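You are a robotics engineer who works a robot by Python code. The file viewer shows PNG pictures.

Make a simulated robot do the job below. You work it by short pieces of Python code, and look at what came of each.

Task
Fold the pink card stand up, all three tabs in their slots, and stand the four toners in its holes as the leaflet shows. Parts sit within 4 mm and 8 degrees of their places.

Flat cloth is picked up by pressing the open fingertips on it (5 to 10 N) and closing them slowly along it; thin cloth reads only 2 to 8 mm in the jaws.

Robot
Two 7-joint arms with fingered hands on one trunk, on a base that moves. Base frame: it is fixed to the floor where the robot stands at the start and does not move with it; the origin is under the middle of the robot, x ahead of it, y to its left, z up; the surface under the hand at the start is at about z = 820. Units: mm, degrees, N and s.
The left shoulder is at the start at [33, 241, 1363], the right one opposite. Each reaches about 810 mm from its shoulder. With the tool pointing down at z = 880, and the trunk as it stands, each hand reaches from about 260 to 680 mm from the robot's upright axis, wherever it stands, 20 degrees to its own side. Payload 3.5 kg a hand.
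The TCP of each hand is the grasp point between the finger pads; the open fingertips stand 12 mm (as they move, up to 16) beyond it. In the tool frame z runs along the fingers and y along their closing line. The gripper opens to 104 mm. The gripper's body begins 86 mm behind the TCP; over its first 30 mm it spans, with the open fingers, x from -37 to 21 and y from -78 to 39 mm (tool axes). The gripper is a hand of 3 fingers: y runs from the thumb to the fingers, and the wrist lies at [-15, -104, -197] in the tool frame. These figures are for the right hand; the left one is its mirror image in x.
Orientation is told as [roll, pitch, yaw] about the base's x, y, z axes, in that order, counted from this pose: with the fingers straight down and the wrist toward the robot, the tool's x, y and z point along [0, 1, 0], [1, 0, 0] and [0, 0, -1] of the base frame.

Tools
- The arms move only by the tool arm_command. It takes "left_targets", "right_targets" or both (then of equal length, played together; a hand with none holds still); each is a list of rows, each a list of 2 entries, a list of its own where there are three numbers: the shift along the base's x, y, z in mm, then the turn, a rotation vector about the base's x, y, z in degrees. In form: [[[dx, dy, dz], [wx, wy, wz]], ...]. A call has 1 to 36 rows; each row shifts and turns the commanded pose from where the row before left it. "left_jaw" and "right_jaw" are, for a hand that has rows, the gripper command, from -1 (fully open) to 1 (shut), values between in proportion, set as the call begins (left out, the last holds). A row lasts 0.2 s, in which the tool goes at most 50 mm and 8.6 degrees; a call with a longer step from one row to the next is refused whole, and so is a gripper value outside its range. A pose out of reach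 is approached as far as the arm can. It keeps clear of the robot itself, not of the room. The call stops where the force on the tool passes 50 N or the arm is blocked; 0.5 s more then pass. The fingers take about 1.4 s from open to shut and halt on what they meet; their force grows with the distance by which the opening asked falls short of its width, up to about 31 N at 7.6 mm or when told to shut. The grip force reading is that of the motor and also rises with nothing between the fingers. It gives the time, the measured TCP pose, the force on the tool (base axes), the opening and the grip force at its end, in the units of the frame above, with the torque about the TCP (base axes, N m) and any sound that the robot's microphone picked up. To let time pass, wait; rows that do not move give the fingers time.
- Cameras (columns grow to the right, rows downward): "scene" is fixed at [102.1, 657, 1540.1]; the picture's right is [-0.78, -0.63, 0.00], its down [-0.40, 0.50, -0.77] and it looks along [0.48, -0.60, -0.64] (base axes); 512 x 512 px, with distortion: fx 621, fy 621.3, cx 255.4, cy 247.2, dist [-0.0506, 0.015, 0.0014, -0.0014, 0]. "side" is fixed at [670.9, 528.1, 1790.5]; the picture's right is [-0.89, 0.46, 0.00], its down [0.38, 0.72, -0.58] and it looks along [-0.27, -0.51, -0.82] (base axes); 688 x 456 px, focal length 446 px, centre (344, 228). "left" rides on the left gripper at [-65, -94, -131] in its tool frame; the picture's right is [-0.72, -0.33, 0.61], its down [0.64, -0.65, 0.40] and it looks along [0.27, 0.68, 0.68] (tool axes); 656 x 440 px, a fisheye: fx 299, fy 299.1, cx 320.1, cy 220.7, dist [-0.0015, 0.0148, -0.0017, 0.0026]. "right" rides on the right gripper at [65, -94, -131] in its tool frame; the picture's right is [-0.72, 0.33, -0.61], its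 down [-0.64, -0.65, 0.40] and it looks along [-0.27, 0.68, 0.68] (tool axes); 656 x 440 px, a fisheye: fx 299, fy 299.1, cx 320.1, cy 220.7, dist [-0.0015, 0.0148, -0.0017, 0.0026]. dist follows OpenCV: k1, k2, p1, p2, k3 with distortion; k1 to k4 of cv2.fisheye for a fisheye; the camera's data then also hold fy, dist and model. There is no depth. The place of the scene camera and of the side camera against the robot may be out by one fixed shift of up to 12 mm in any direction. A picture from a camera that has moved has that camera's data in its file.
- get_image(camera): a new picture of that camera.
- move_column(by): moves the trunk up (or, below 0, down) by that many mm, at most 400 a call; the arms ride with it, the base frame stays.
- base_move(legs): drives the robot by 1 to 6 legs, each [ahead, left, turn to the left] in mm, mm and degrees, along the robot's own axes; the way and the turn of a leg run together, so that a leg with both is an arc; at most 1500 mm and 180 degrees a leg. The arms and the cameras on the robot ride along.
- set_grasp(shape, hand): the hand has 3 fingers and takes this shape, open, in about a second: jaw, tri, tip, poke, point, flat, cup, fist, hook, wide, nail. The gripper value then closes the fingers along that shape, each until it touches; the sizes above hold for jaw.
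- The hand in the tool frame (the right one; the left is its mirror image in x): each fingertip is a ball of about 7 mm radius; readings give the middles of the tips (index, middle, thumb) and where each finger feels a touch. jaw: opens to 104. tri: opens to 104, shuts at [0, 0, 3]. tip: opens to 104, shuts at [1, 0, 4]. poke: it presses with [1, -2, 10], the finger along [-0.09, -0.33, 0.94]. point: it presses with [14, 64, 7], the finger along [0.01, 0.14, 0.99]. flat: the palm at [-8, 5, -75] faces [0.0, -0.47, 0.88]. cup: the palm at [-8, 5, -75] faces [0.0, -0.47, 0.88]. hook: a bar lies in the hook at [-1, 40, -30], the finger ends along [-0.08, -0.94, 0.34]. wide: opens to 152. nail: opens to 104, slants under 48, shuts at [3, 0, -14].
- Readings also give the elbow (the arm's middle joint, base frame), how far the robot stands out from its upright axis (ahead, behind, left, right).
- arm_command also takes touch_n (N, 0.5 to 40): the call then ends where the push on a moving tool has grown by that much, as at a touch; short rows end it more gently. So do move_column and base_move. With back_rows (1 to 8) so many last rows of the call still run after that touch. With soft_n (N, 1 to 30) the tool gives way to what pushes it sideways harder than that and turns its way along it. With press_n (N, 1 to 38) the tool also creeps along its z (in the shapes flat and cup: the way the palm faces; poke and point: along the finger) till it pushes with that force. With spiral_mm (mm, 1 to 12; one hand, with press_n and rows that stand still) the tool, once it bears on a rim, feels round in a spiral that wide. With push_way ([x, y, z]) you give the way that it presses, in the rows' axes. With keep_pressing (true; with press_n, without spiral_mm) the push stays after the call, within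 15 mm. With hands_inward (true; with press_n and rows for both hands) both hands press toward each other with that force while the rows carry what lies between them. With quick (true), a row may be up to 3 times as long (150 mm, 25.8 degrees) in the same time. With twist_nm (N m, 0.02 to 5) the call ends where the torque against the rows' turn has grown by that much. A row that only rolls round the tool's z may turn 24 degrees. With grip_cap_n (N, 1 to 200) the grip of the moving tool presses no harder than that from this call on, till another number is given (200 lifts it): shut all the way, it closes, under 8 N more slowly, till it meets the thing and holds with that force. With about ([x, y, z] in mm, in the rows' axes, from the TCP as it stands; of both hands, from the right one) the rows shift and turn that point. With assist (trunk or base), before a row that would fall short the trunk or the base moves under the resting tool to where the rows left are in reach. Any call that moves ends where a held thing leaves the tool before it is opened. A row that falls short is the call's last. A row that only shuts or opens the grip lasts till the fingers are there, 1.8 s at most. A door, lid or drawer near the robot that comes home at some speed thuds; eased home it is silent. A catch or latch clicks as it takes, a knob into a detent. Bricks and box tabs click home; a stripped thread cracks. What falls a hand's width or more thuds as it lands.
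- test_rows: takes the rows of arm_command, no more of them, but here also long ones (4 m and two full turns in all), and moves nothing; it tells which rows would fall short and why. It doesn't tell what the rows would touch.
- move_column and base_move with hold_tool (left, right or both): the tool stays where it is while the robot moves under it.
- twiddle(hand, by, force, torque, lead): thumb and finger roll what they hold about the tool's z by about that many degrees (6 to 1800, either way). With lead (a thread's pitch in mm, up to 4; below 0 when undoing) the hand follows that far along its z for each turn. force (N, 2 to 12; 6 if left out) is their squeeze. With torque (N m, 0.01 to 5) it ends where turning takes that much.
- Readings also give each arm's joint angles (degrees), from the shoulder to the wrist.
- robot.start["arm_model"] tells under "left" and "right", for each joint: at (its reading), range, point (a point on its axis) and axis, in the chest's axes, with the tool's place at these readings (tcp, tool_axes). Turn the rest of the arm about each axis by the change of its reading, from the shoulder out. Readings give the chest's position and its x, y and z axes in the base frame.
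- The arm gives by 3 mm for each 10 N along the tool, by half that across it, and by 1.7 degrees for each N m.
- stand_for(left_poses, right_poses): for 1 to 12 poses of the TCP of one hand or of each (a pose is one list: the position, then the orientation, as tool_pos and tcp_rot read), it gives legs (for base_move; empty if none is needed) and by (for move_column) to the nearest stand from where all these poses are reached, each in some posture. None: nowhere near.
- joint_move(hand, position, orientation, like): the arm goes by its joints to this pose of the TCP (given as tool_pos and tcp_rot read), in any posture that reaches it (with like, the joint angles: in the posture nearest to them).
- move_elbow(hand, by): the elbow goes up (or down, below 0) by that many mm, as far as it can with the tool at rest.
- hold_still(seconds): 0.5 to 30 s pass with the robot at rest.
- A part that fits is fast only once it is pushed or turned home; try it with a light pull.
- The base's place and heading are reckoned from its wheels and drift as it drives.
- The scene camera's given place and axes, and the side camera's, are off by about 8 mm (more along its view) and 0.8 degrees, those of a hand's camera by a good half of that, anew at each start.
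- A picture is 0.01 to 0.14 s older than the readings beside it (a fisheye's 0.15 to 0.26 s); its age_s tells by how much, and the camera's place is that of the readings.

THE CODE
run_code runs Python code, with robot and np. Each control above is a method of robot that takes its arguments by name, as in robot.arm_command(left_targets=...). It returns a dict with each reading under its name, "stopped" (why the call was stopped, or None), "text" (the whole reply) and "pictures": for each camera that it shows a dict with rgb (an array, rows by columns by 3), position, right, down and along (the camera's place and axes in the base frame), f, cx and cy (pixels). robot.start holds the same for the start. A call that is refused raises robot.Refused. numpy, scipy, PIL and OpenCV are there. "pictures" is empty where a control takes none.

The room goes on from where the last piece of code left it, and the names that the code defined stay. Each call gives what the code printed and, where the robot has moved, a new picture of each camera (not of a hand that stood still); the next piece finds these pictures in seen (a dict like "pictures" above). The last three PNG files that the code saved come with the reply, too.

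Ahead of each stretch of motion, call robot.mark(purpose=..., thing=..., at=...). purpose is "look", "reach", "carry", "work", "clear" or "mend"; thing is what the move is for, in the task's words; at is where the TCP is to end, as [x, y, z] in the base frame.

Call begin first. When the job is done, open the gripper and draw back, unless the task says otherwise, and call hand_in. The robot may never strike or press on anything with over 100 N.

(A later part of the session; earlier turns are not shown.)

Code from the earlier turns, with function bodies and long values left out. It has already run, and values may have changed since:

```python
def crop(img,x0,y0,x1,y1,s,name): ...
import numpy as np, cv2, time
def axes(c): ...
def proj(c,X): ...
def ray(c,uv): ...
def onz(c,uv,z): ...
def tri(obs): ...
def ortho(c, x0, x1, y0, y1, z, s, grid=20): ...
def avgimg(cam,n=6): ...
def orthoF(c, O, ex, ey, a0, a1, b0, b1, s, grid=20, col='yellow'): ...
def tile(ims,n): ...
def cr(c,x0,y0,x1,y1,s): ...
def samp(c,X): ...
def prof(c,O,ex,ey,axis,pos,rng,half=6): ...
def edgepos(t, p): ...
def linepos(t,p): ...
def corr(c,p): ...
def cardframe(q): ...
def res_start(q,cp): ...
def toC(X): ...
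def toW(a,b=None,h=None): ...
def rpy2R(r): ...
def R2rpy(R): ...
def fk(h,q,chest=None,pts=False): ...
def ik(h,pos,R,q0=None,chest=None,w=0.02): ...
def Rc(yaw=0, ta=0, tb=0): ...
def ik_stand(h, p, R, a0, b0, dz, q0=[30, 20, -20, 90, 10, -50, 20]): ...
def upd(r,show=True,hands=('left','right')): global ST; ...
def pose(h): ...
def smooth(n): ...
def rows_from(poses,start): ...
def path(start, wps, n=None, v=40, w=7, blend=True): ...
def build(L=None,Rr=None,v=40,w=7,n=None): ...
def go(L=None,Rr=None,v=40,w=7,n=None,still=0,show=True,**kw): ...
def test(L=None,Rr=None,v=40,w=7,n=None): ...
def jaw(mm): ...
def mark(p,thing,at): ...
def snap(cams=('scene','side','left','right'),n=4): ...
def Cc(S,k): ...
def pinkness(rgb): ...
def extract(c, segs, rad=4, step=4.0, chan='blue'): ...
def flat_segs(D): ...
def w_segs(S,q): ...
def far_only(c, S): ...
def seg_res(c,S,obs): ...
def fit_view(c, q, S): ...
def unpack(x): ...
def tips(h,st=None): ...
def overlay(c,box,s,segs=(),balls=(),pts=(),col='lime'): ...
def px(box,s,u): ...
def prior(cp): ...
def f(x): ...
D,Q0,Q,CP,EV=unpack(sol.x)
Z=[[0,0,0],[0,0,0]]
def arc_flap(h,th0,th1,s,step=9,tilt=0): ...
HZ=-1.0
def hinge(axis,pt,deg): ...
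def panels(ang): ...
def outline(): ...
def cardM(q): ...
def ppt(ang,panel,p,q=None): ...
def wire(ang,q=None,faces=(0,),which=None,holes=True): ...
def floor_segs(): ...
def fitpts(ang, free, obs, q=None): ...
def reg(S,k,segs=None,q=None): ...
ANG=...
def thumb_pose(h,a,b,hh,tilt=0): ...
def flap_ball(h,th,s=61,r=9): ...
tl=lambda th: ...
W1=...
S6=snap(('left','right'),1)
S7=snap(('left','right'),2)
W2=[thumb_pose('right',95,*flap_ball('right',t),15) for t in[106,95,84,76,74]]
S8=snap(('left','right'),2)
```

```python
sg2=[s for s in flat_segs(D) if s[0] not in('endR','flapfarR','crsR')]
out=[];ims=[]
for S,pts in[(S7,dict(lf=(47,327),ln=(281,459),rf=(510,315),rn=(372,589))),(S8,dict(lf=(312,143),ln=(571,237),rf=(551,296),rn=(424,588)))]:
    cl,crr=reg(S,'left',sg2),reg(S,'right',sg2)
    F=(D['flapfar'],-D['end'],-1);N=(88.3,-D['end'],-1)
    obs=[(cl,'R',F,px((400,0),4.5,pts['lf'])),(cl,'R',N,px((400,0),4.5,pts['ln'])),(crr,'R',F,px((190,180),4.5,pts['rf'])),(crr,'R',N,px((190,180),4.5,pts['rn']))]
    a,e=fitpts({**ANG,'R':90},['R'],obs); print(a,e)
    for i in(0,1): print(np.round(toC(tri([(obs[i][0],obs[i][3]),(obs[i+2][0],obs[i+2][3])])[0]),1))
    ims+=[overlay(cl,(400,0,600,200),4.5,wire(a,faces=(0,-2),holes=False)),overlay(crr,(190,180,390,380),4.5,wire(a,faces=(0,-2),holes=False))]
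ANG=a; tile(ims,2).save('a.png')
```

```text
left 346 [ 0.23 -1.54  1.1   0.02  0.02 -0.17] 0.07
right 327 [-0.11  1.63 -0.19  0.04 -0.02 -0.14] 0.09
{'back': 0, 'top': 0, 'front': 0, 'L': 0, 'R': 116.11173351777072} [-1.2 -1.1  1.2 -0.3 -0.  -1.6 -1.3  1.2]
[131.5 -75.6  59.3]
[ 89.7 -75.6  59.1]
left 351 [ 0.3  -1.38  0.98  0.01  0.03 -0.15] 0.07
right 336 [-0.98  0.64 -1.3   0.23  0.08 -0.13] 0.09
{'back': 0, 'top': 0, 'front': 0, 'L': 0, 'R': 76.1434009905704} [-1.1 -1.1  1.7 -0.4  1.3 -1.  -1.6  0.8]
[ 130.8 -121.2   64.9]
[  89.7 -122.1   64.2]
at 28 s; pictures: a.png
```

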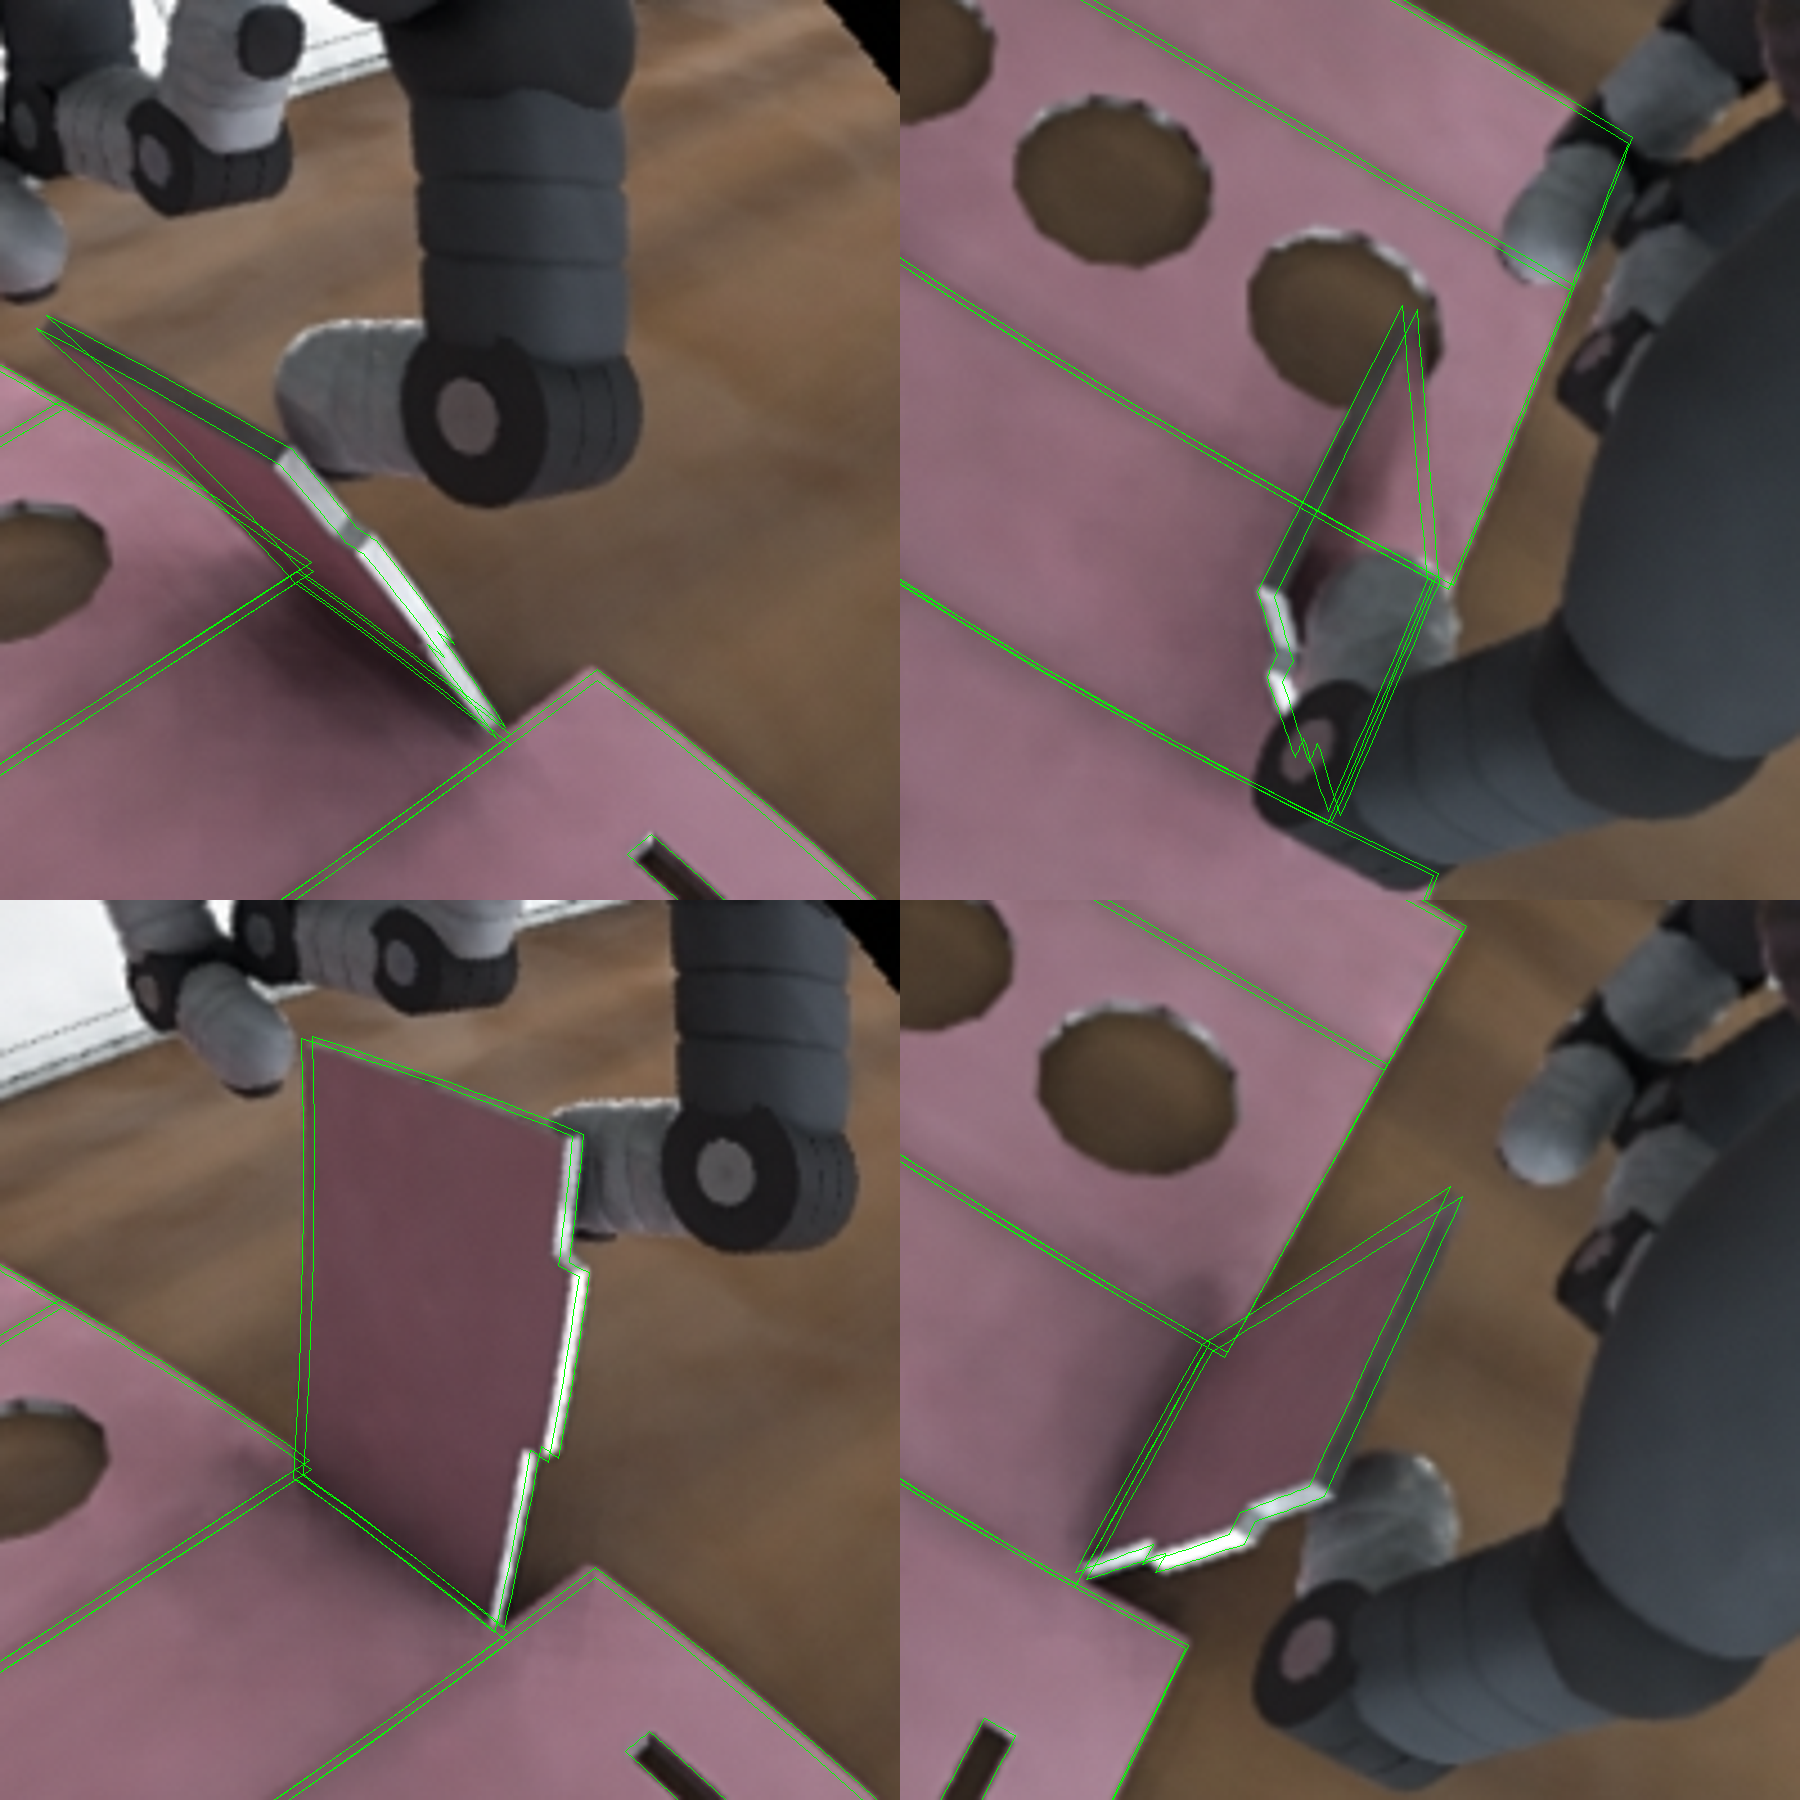

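```python
D['flapfar']=131.0
def outline():
    o={}
    o['floor']=[(D['cr1'],D['floor']),(D['front'],D['floor']),(D['front'],-D['floor']),(D['cr1'],-D['floor'])]
    o['back']=[(D['cr1'],D['crs']),(D['cr1'],-D['crs']),(D['cr2'],-D['crs']),(D['cr2'],D['crs'])]
    o['top']=[(D['cr2'],D['top']),(D['cr2'],-D['top']),(D['cr3'],-D['top']),(D['cr3'],D['top'])]
    o['front']=[(D['cr3'],D['top']),(D['cr3'],-D['top']),(D['far'],-D['top']),(D['far'],-29),(D['tab'],-29),(D['tab'],29),(D['far'],29),(D['far'],D['top'])]
    for s,n in((1,'L'),(-1,'R')):
        o[n]=[(89,s*D['crs']),(D['flapfar'],s*D['crs']),(D['flapfar'],s*D['end']),(89,s*D['end']),(89,s*158.5),(86,s*158.5),(86,s*133.5),(89,s*133.5)]
    return o
W2=[thumb_pose('right',95,*flap_ball('right',t),k) for t,k in[(84,16),(98,19),(110,22),(119,25),(124.5,27),(126.5,27)]]
r=upd(robot.arm_command(right_targets=rows_from(W2,pose('right'))),hands=('right',)); print(np.round(toC(tips('right')),1))
S7=snap(('left','right'),2)
cl,crr=reg(S7,'left',sg2),reg(S7,'right',sg2)
a={**ANG,'R':129}
tile([overlay(cl,(360,40,560,240),4.5,wire(a,faces=(0,-2),which=['R'])),overlay(crr,(190,180,390,380),4.5,wire(a,faces=(0,-2),which=['R']))],2).save('a.png')
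```

```text
t 29.7 stopped: None
  right C [126.1 -73.   38.3] rot [26.9, 0.5, 12.4] F [-0.8  0.1 -0.1] gap 48.0 grip 0.2 tips [[1.6, 31.4, -14.0], [-8.5, -4.7, -47.1], [1.5, -32.3, -13.6]]
   left_still pressing with : 6
   left_touch : [None, None, [1.9, -26.9, -6.2]]
   right_touch : [None, None, [7.1, -26.9, -6.6]]
   right joints allow a turn about the tool's z of : [40.0, -120.0]
[[ 157.6  -77.8   51.2]
 [ 121.8 -101.9   76.5]
 [  93.9  -77.9   51.4]]
left 342 [ 0.36 -1.51  0.97  0.01  0.03 -0.19] 0.08
right 300 [ 0.04  1.04 -0.04  0.16 -0.04 -0.04] 0.1
at 30 s; pictures: scene, right, side, a.png
```

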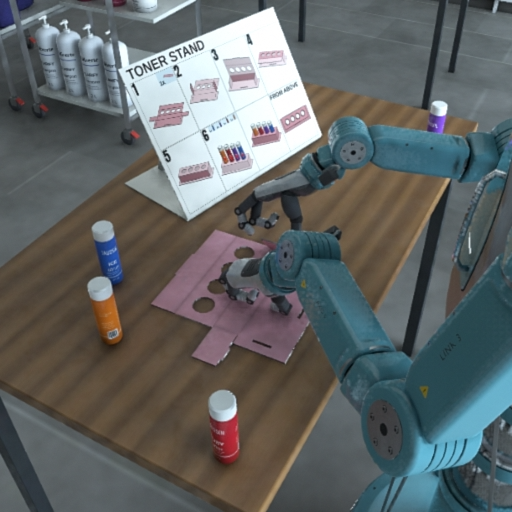

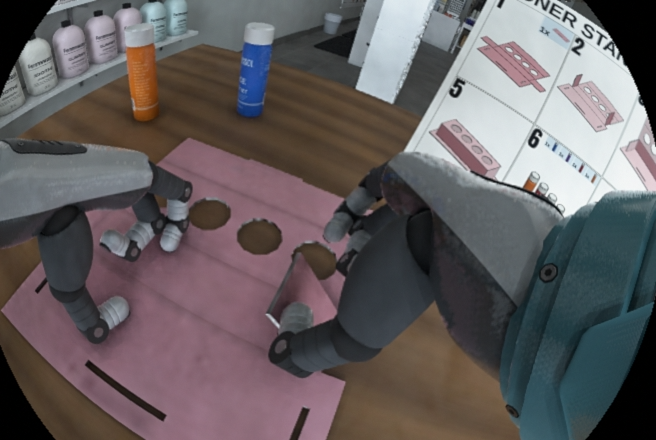

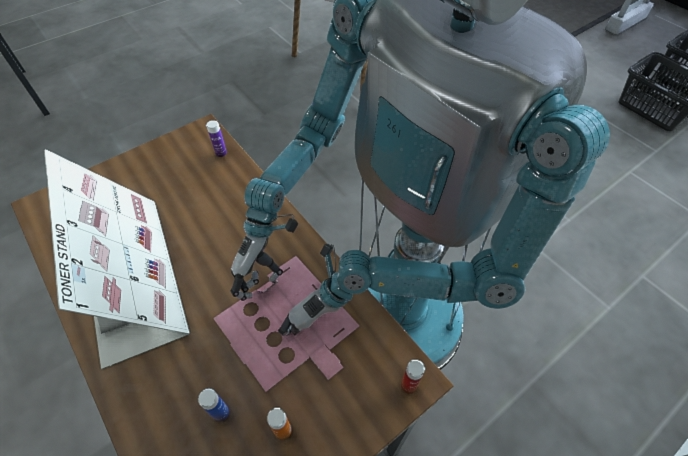

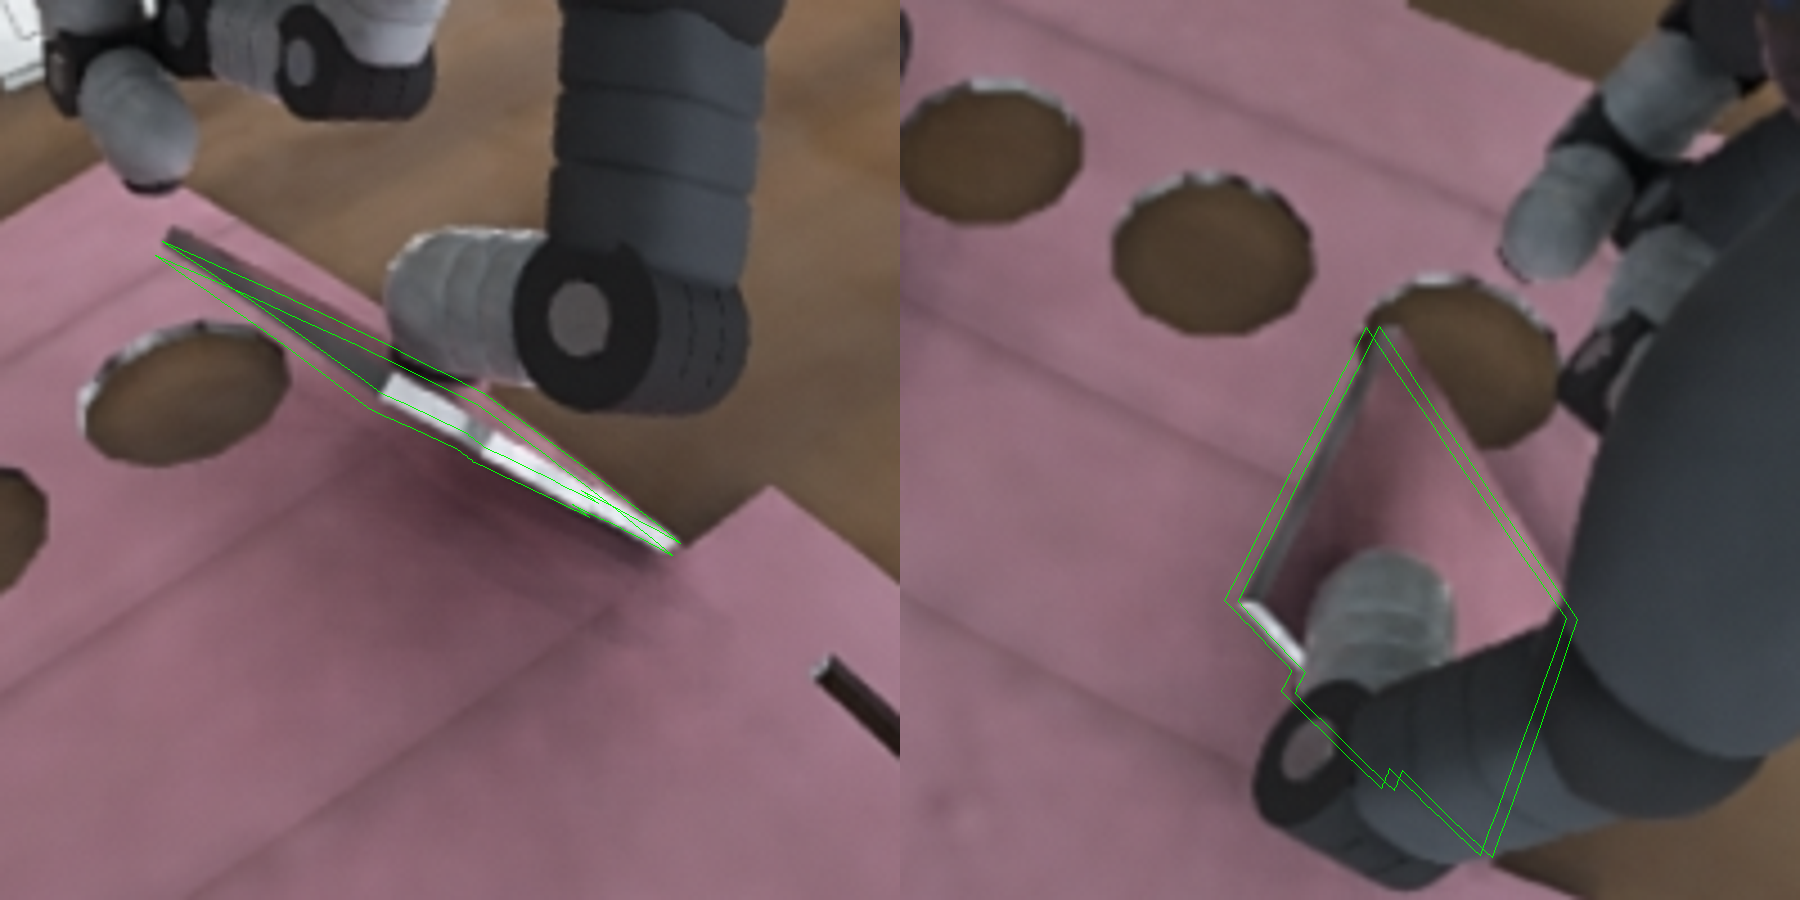

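```python
ref=thumb_pose('right',95,*flap_ball('right',126.5),27)
W2=[thumb_pose('right',95,*flap_ball('right',t),k) for t,k in[(129.5,27),(129.5,27),(129.5,27)]]
r=upd(robot.arm_command(right_targets=rows_from(W2,ref)),hands=('right',)); print(np.round(toC(tips('right')),1))
S7=snap(('left','right'),1)
W3=[thumb_pose('right',95,*flap_ball('right',t),k) for t,k in[(121,26),(109,24),(97,22),(87,20),(81,20)]]
r=upd(robot.arm_command(right_targets=rows_from(W3,W2[-1])),hands=('right',)); print(np.round(toC(tips('right')),1))
S8=snap(('left','right'),2)
c7l,c7r=reg(S7,'left',sg2),reg(S7,'right',sg2); cl,crr=reg(S8,'left',sg2),reg(S8,'right',sg2)
a={**ANG,'R':130};b={**ANG,'R':90}
tile([overlay(c7l,(360,40,560,240),4.5,wire(a,faces=(0,-2),which=['R'])),overlay(c7r,(190,180,390,380),4.5,wire(a,faces=(0,-2),which=['R'])),overlay(cl,(400,0,600,200),4.5,wire(b,faces=(0,-2),which=['R'])),overlay(crr,(190,180,390,380),4.5,wire(b,faces=(0,-2),which=['R']))],2).save('a.png')
```

```text
t 30.4 stopped: None
  right C [126.2 -68.7  38.5] rot [26.8, 0.4, 12.5] F [ 0.1 -0.6  0.5] gap 47.8 grip 0.0 tips [[1.6, 31.4, -14.0], [-8.5, -4.7, -47.1], [1.5, -32.3, -13.6]]
   left_mean force : [-0.17, 0.52, 5.84]
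   left_still pressing with : 6
   left_touch : [None, None, [2.4, -27.2, -5.9]]
   right_mean force : [0.46, -0.32, 0.32]
   right_touch : [None, None, [7.0, -27.2, -6.8]]
   right joints allow a turn about the tool's z of : [40.0, -120.0]
[[157.7 -73.5  51.5]
 [121.9 -97.6  76.7]
 [ 94.  -73.7  51.5]]
t 31.8 stopped: None
  right C [ 127.2 -120.6   43. ] rot [20.3, 0.3, 12.5] F [-0.1  0.2 -0.8] gap 48.2 grip 0.1 tips [[1.6, 31.4, -14.0], [-8.5, -4.7, -47.1], [1.5, -32.3, -13.6]]
   left_still pressing with : 6
   left_touch : [None, None, [2.1, -27.5, -5.9]]
   right joints allow a turn about the tool's z of : [60.0, -140.0]
[[ 158.7 -123.8   56.5]
 [ 122.9 -145.    84.3]
 [  95.  -124.1   56.4]]
left 344 [ 0.38 -1.46  1.06 -0.01  0.05 -0.19] 0.08
right 299 [ 0.74  0.35 -0.69  0.04 -0.01  0.02] 0.1
left 350 [ 0.23 -1.37  1.04 -0.02  0.03 -0.14] 0.07
right 322 [-1.79 -1.23 -1.57  0.17 -0.13 -0.06] 0.1
at 32 s; pictures: scene, right, side, a.png
```

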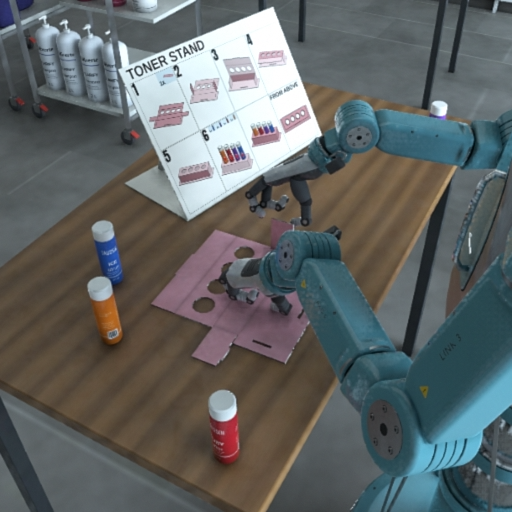

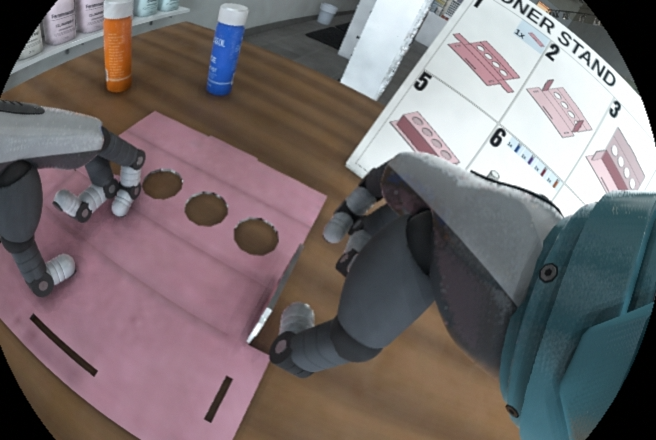

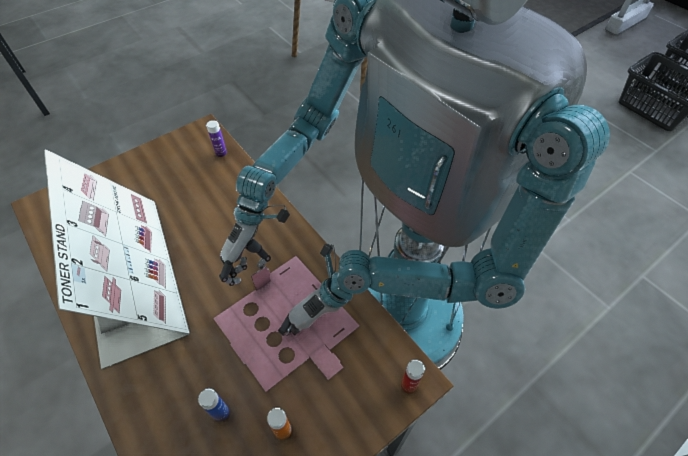

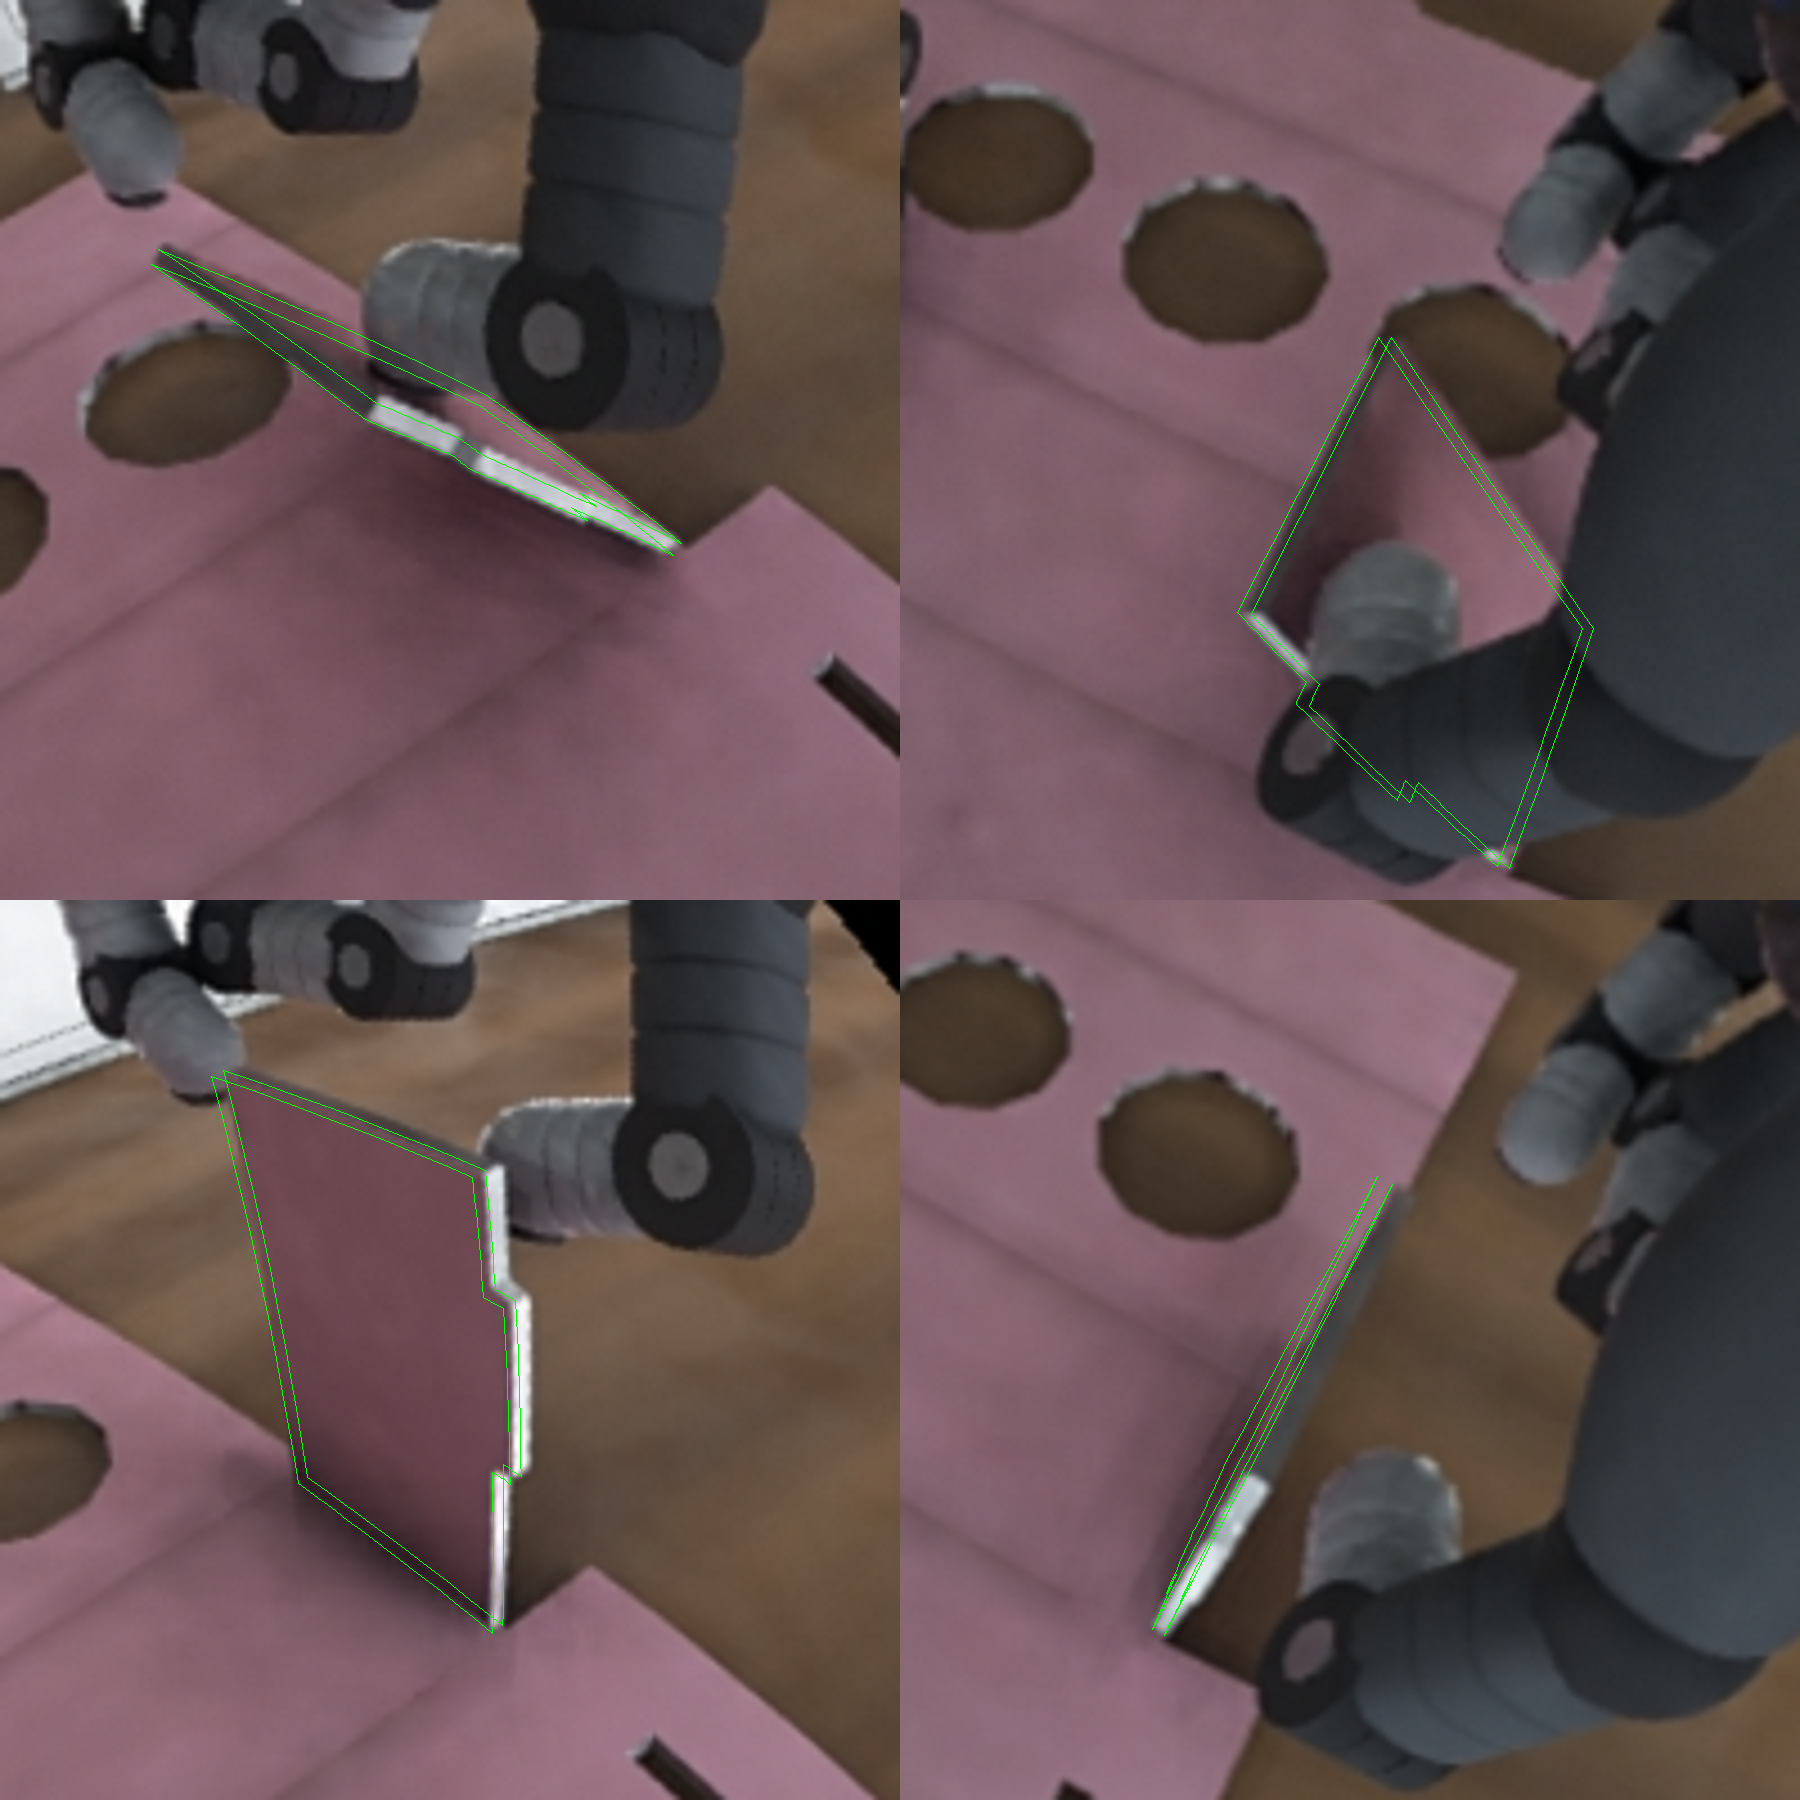

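```python
TH=2.4; HZ=-1.2
W2=[thumb_pose('right',95,*flap_ball('right',t),k) for t,k in[(93,22),(108,24),(121,26),(128.5,27),(131,27)]]
r=upd(robot.arm_command(right_targets=rows_from(W2,pose('right'))),hands=('right',)); print(np.round(toC(tips('right')),1))
S7b=snap(('left','right'),2)
c7bl=reg(S7b,'left',sg2)
a={**ANG,'R':132.3}
tile([overlay(c7l,(380,80,480,160),9,wire({**ANG,'R':129.6},faces=(0,-TH),which=['R'])),overlay(c7bl,(380,80,480,160),9,wire(a,faces=(0,-TH),which=['R']))],2).save('a.png')
```

```text
t 33.2 stopped: None
  right C [125.5 -67.4  38.5] rot [26.8, 0.1, 12.1] F [ 0.2 -0.6  0.1] gap 48.2 grip 0.0 tips [[1.6, 31.4, -14.0], [-8.5, -4.7, -47.1], [1.5, -32.3, -13.6]]
   left_still pressing with : 6
   left_touch : [None, None, [2.7, -27.3, -5.9]]
   right_touch : [None, None, [7.6, -27.7, -6.9]]
   right joints allow a turn about the tool's z of : [40.0, -120.0]
[[156.9 -72.3  51.7]
 [120.8 -96.2  76.7]
 [ 93.2 -72.1  51.4]]
left 335 [ 0.33 -1.43  1.05 -0.03  0.04 -0.17] 0.07
at 33 s; pictures: scene, right, side, a.png
```

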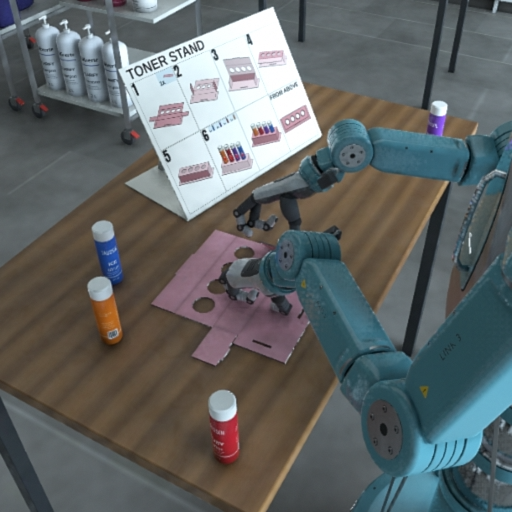

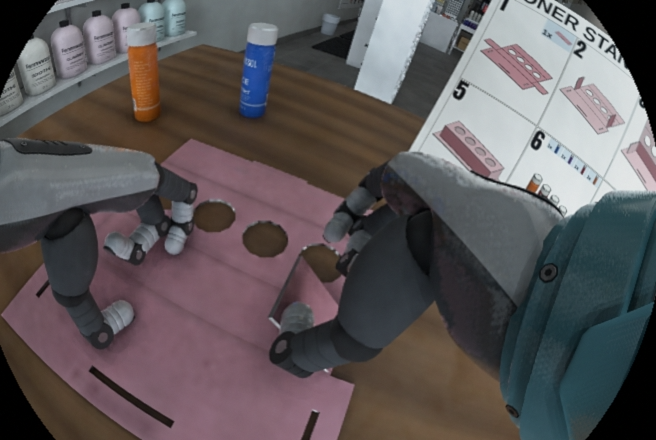

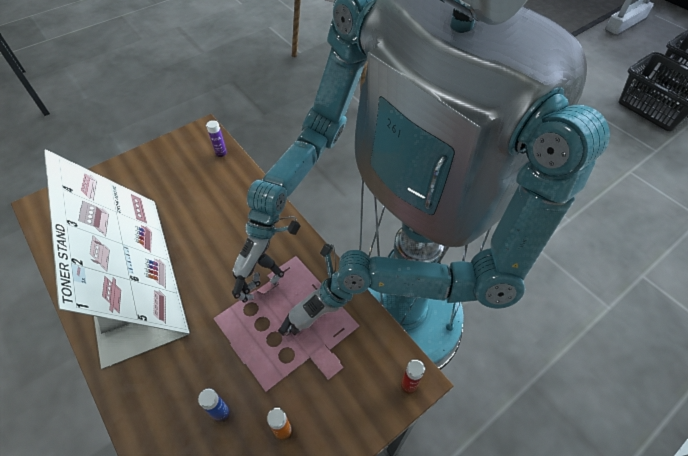

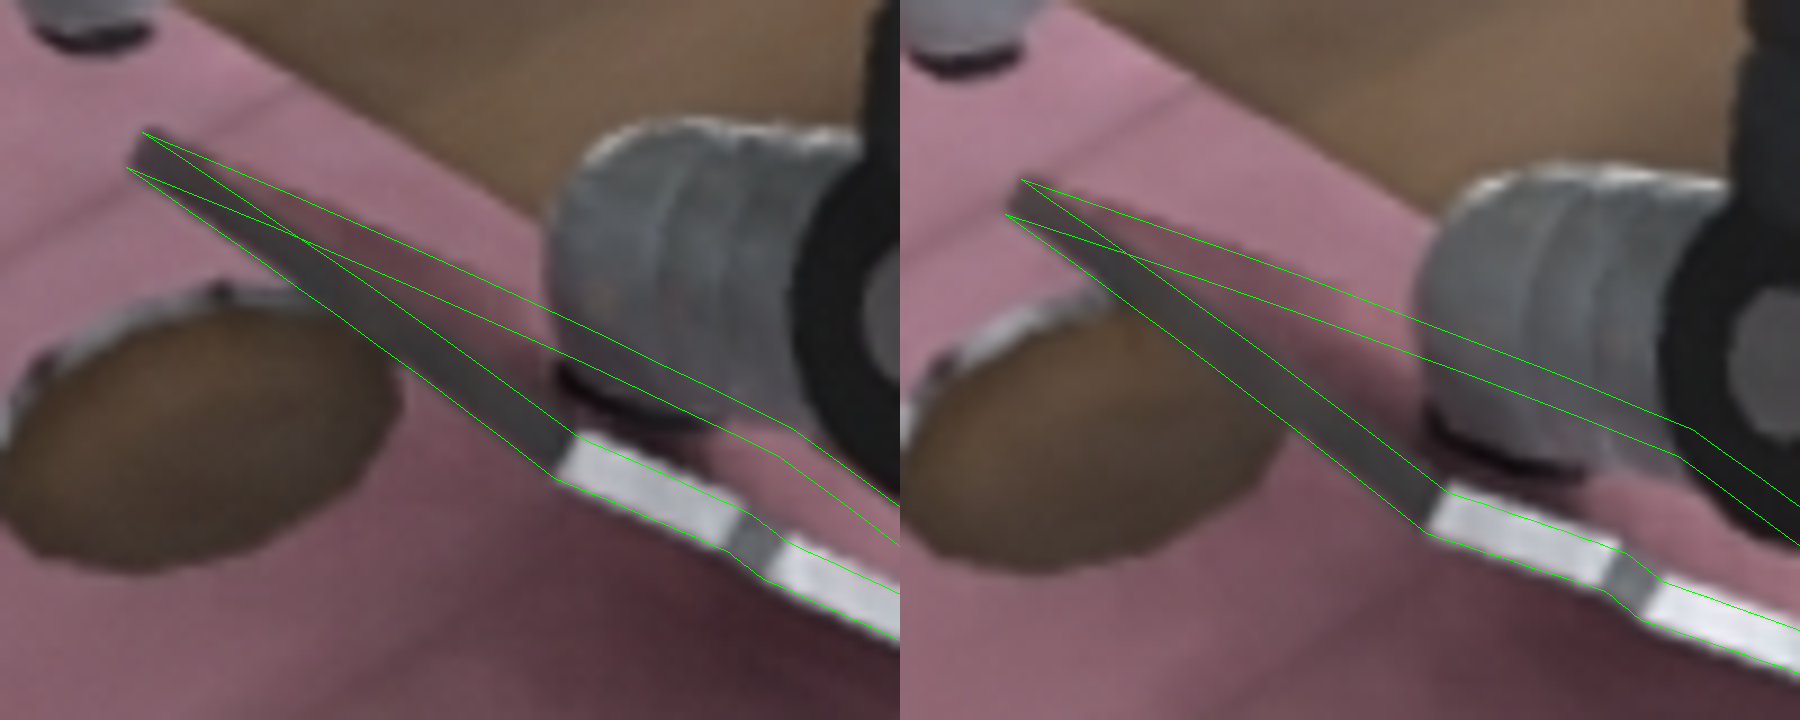

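```python
TH=2.8; HZ=-1.4
W3=[thumb_pose('right',95,*flap_ball('right',t),k) for t,k in[(123,26),(110,24),(97,22),(87,20)]]+[thumb_pose('right',95,-122,68,18)]
mark('clear','right side flap',W3[-1][0])
r=upd(robot.arm_command(right_targets=rows_from(W3,pose('right'))),hands=('right',))
S8=snap(('left','right'),2); cl,crr=reg(S8,'left',sg2),reg(S8,'right',sg2); b={**ANG,'R':90}
tile([overlay(cl,(420,20,560,180),5.5,wire(b,faces=(0,-TH),which=['R'])),overlay(crr,(200,220,340,380),5.5,wire(b,faces=(0,-TH),which=['R']))],2).save('a.png')
Lw=[(toW(92,35,14),Rc(0,-11)),(toW(108,150,16),Rc(0,-2,.5)),(toW(110,165.5,0),Rc(0,0,.7))]
Rw=[(toW(118,-112,78),Rc(0,17)),(toW(70,-65,70),Rc(0,15)),(toW(36,-28,25),Rc(0,15)),(toW(34,-25,1),Rc(0,15))]
test(Lw,Rw,v=25)
```

```text
t 34.6 stopped: None
  right C [ 125.8 -119.    53.6] rot [17.8, 0.0, 12.1] F [ 0.6 -0.2 -0.6] gap 48.2 grip 0.1 tips [[1.6, 31.4, -14.0], [-8.5, -4.7, -47.1], [-0.5, -31.8, -13.9]]
   left_still pressing with : 6
   left_touch : [None, None, [2.5, -26.6, -6.0]]
   right joints allow a turn about the tool's z of : [60.0, -160.0]
left 348 [ 0.28 -1.3   1.01 -0.03  0.05 -0.14] 0.07
right 326 [ 0.36  1.25  0.25 -0.11  0.13 -0.32] 0.1
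every row is in reach
left fingertips at the last pose, as now bent (base frame): [[568.0, 246.0, 832.0], [532.0, 248.0, 865.0], [507.0, 232.0, 832.0]]
right fingertips at the last pose, as now bent (base frame): [[537.0, 43.0, 836.0], [506.0, 17.0, 865.0], [475.0, 28.0, 836.0]]
at 35 s; pictures: scene, right, side, a.png
```

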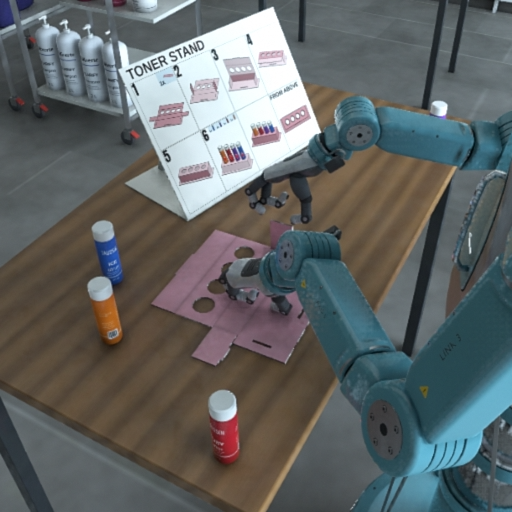

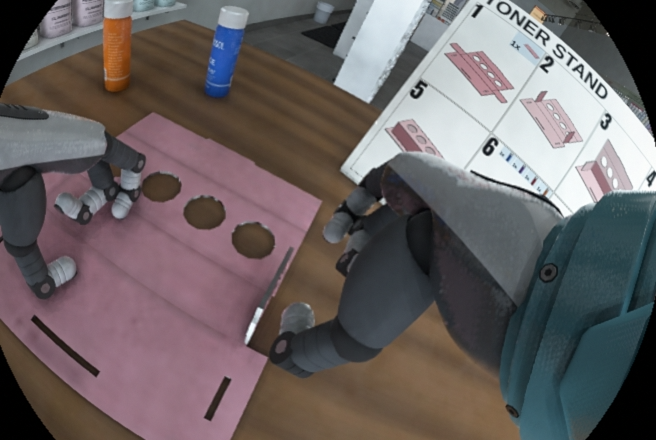

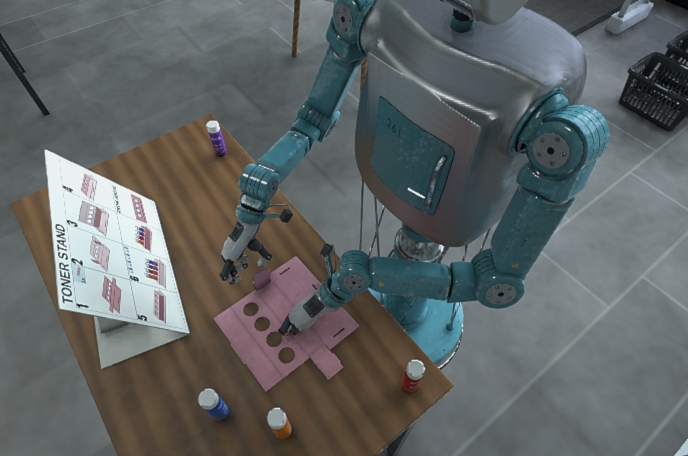

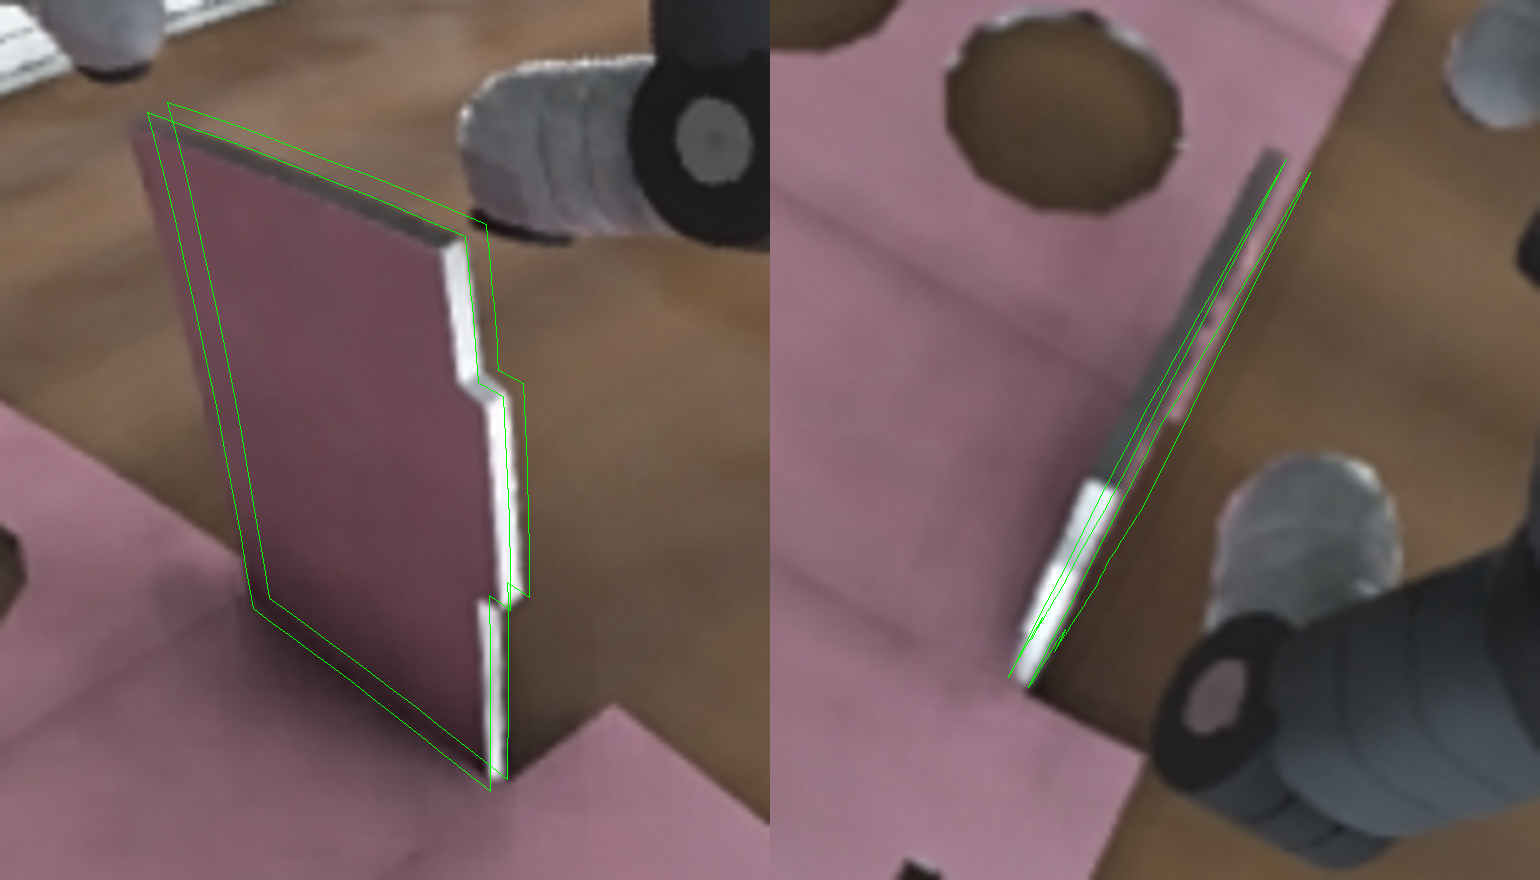

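```python
ANG['R']=92.3
mark('reach','left side flap; floor of the stand to hold it',toW(110,165.5,-7))
r=go(Lw,Rw,v=25,right_jaw=jaw(3),left_jaw=jaw(48))
mark('work','hold the pink card stand down',toW(34,-25,-6))
r=upd(robot.arm_command(right_targets=[Z]*6,press_n=8,push_way=[0,0,-1],keep_pressing=True),hands=('right',))
S9=snap(('left','right'),2)
sg3=[s for s in flat_segs(D) if s[0] not in('endR','flapfarR','crsR')]
cl,crr=reg(S9,'left',sg3),reg(S9,'right',sg3)
B=[(x,7) for h in('left','right') for x in tips(h)]
print(np.round(toC(tips('left')),1))
tile([overlay(cl,(230,190,430,370),4.5,wire(ANG),B),overlay(crr,(40,0,240,180),4.5,wire(ANG),B),overlay(cl,(420,0,620,180),4.5,wire(ANG,faces=(0,-TH)))],2).save('a.png')
```

```text
t 36.9 stopped: None
  left C [109.1 165.4  -3.6] rot [0.2, 0.5, 12.1] F [-0.1 -0.4  0.7] gap 48.1 grip 0.1 tips [[-0.7, 30.9, -13.4], [9.5, -4.2, -47.4], [-0.9, -31.8, -14.3]]
  right C [ 34.8 -24.1   0.6] rot [15.1, -0.1, 12.3] F [0.6 1.1 0.8] gap 5.4 grip 6.3 tips [[4.8, 7.7, -14.5], [-9.5, -4.0, -48.7], [2.9, -10.9, -15.8]]
   left joints allow a turn about the tool's z of : [140.0, -80.0]
   right joints allow a turn about the tool's z of : [30.0, -60.0]
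t 38.6 stopped: None
  right C [ 36.4 -22.9  -7.7] rot [15.1, -0.2, 12.3] F [ 1.2 -0.4  3.7] gap 2.4 grip 4.2 tips [[4.0, 5.5, -15.7], [-9.4, -3.9, -50.2], [3.2, -6.7, -17.3]]
   left_mean force : [0.02, -0.08, 0.1]
   right_mean force : [-0.79, -0.75, 4.64]
   right_still pressing with : 8
   right joints allow a turn about the tool's z of : [20.0, -60.0]
left 360 [ 0.04 -0.73  0.11 -0.12 -0.11 -0.04] 0.13
right 286 [-1.18 -0.39 -0.46  0.02  0.04 -0.08] 0.12
[[140.  164.6   9.6]
 [105.1 174.8  43.8]
 [ 77.3 164.5  10.9]]
at 39 s; pictures: scene, right, left, side, a.png
```

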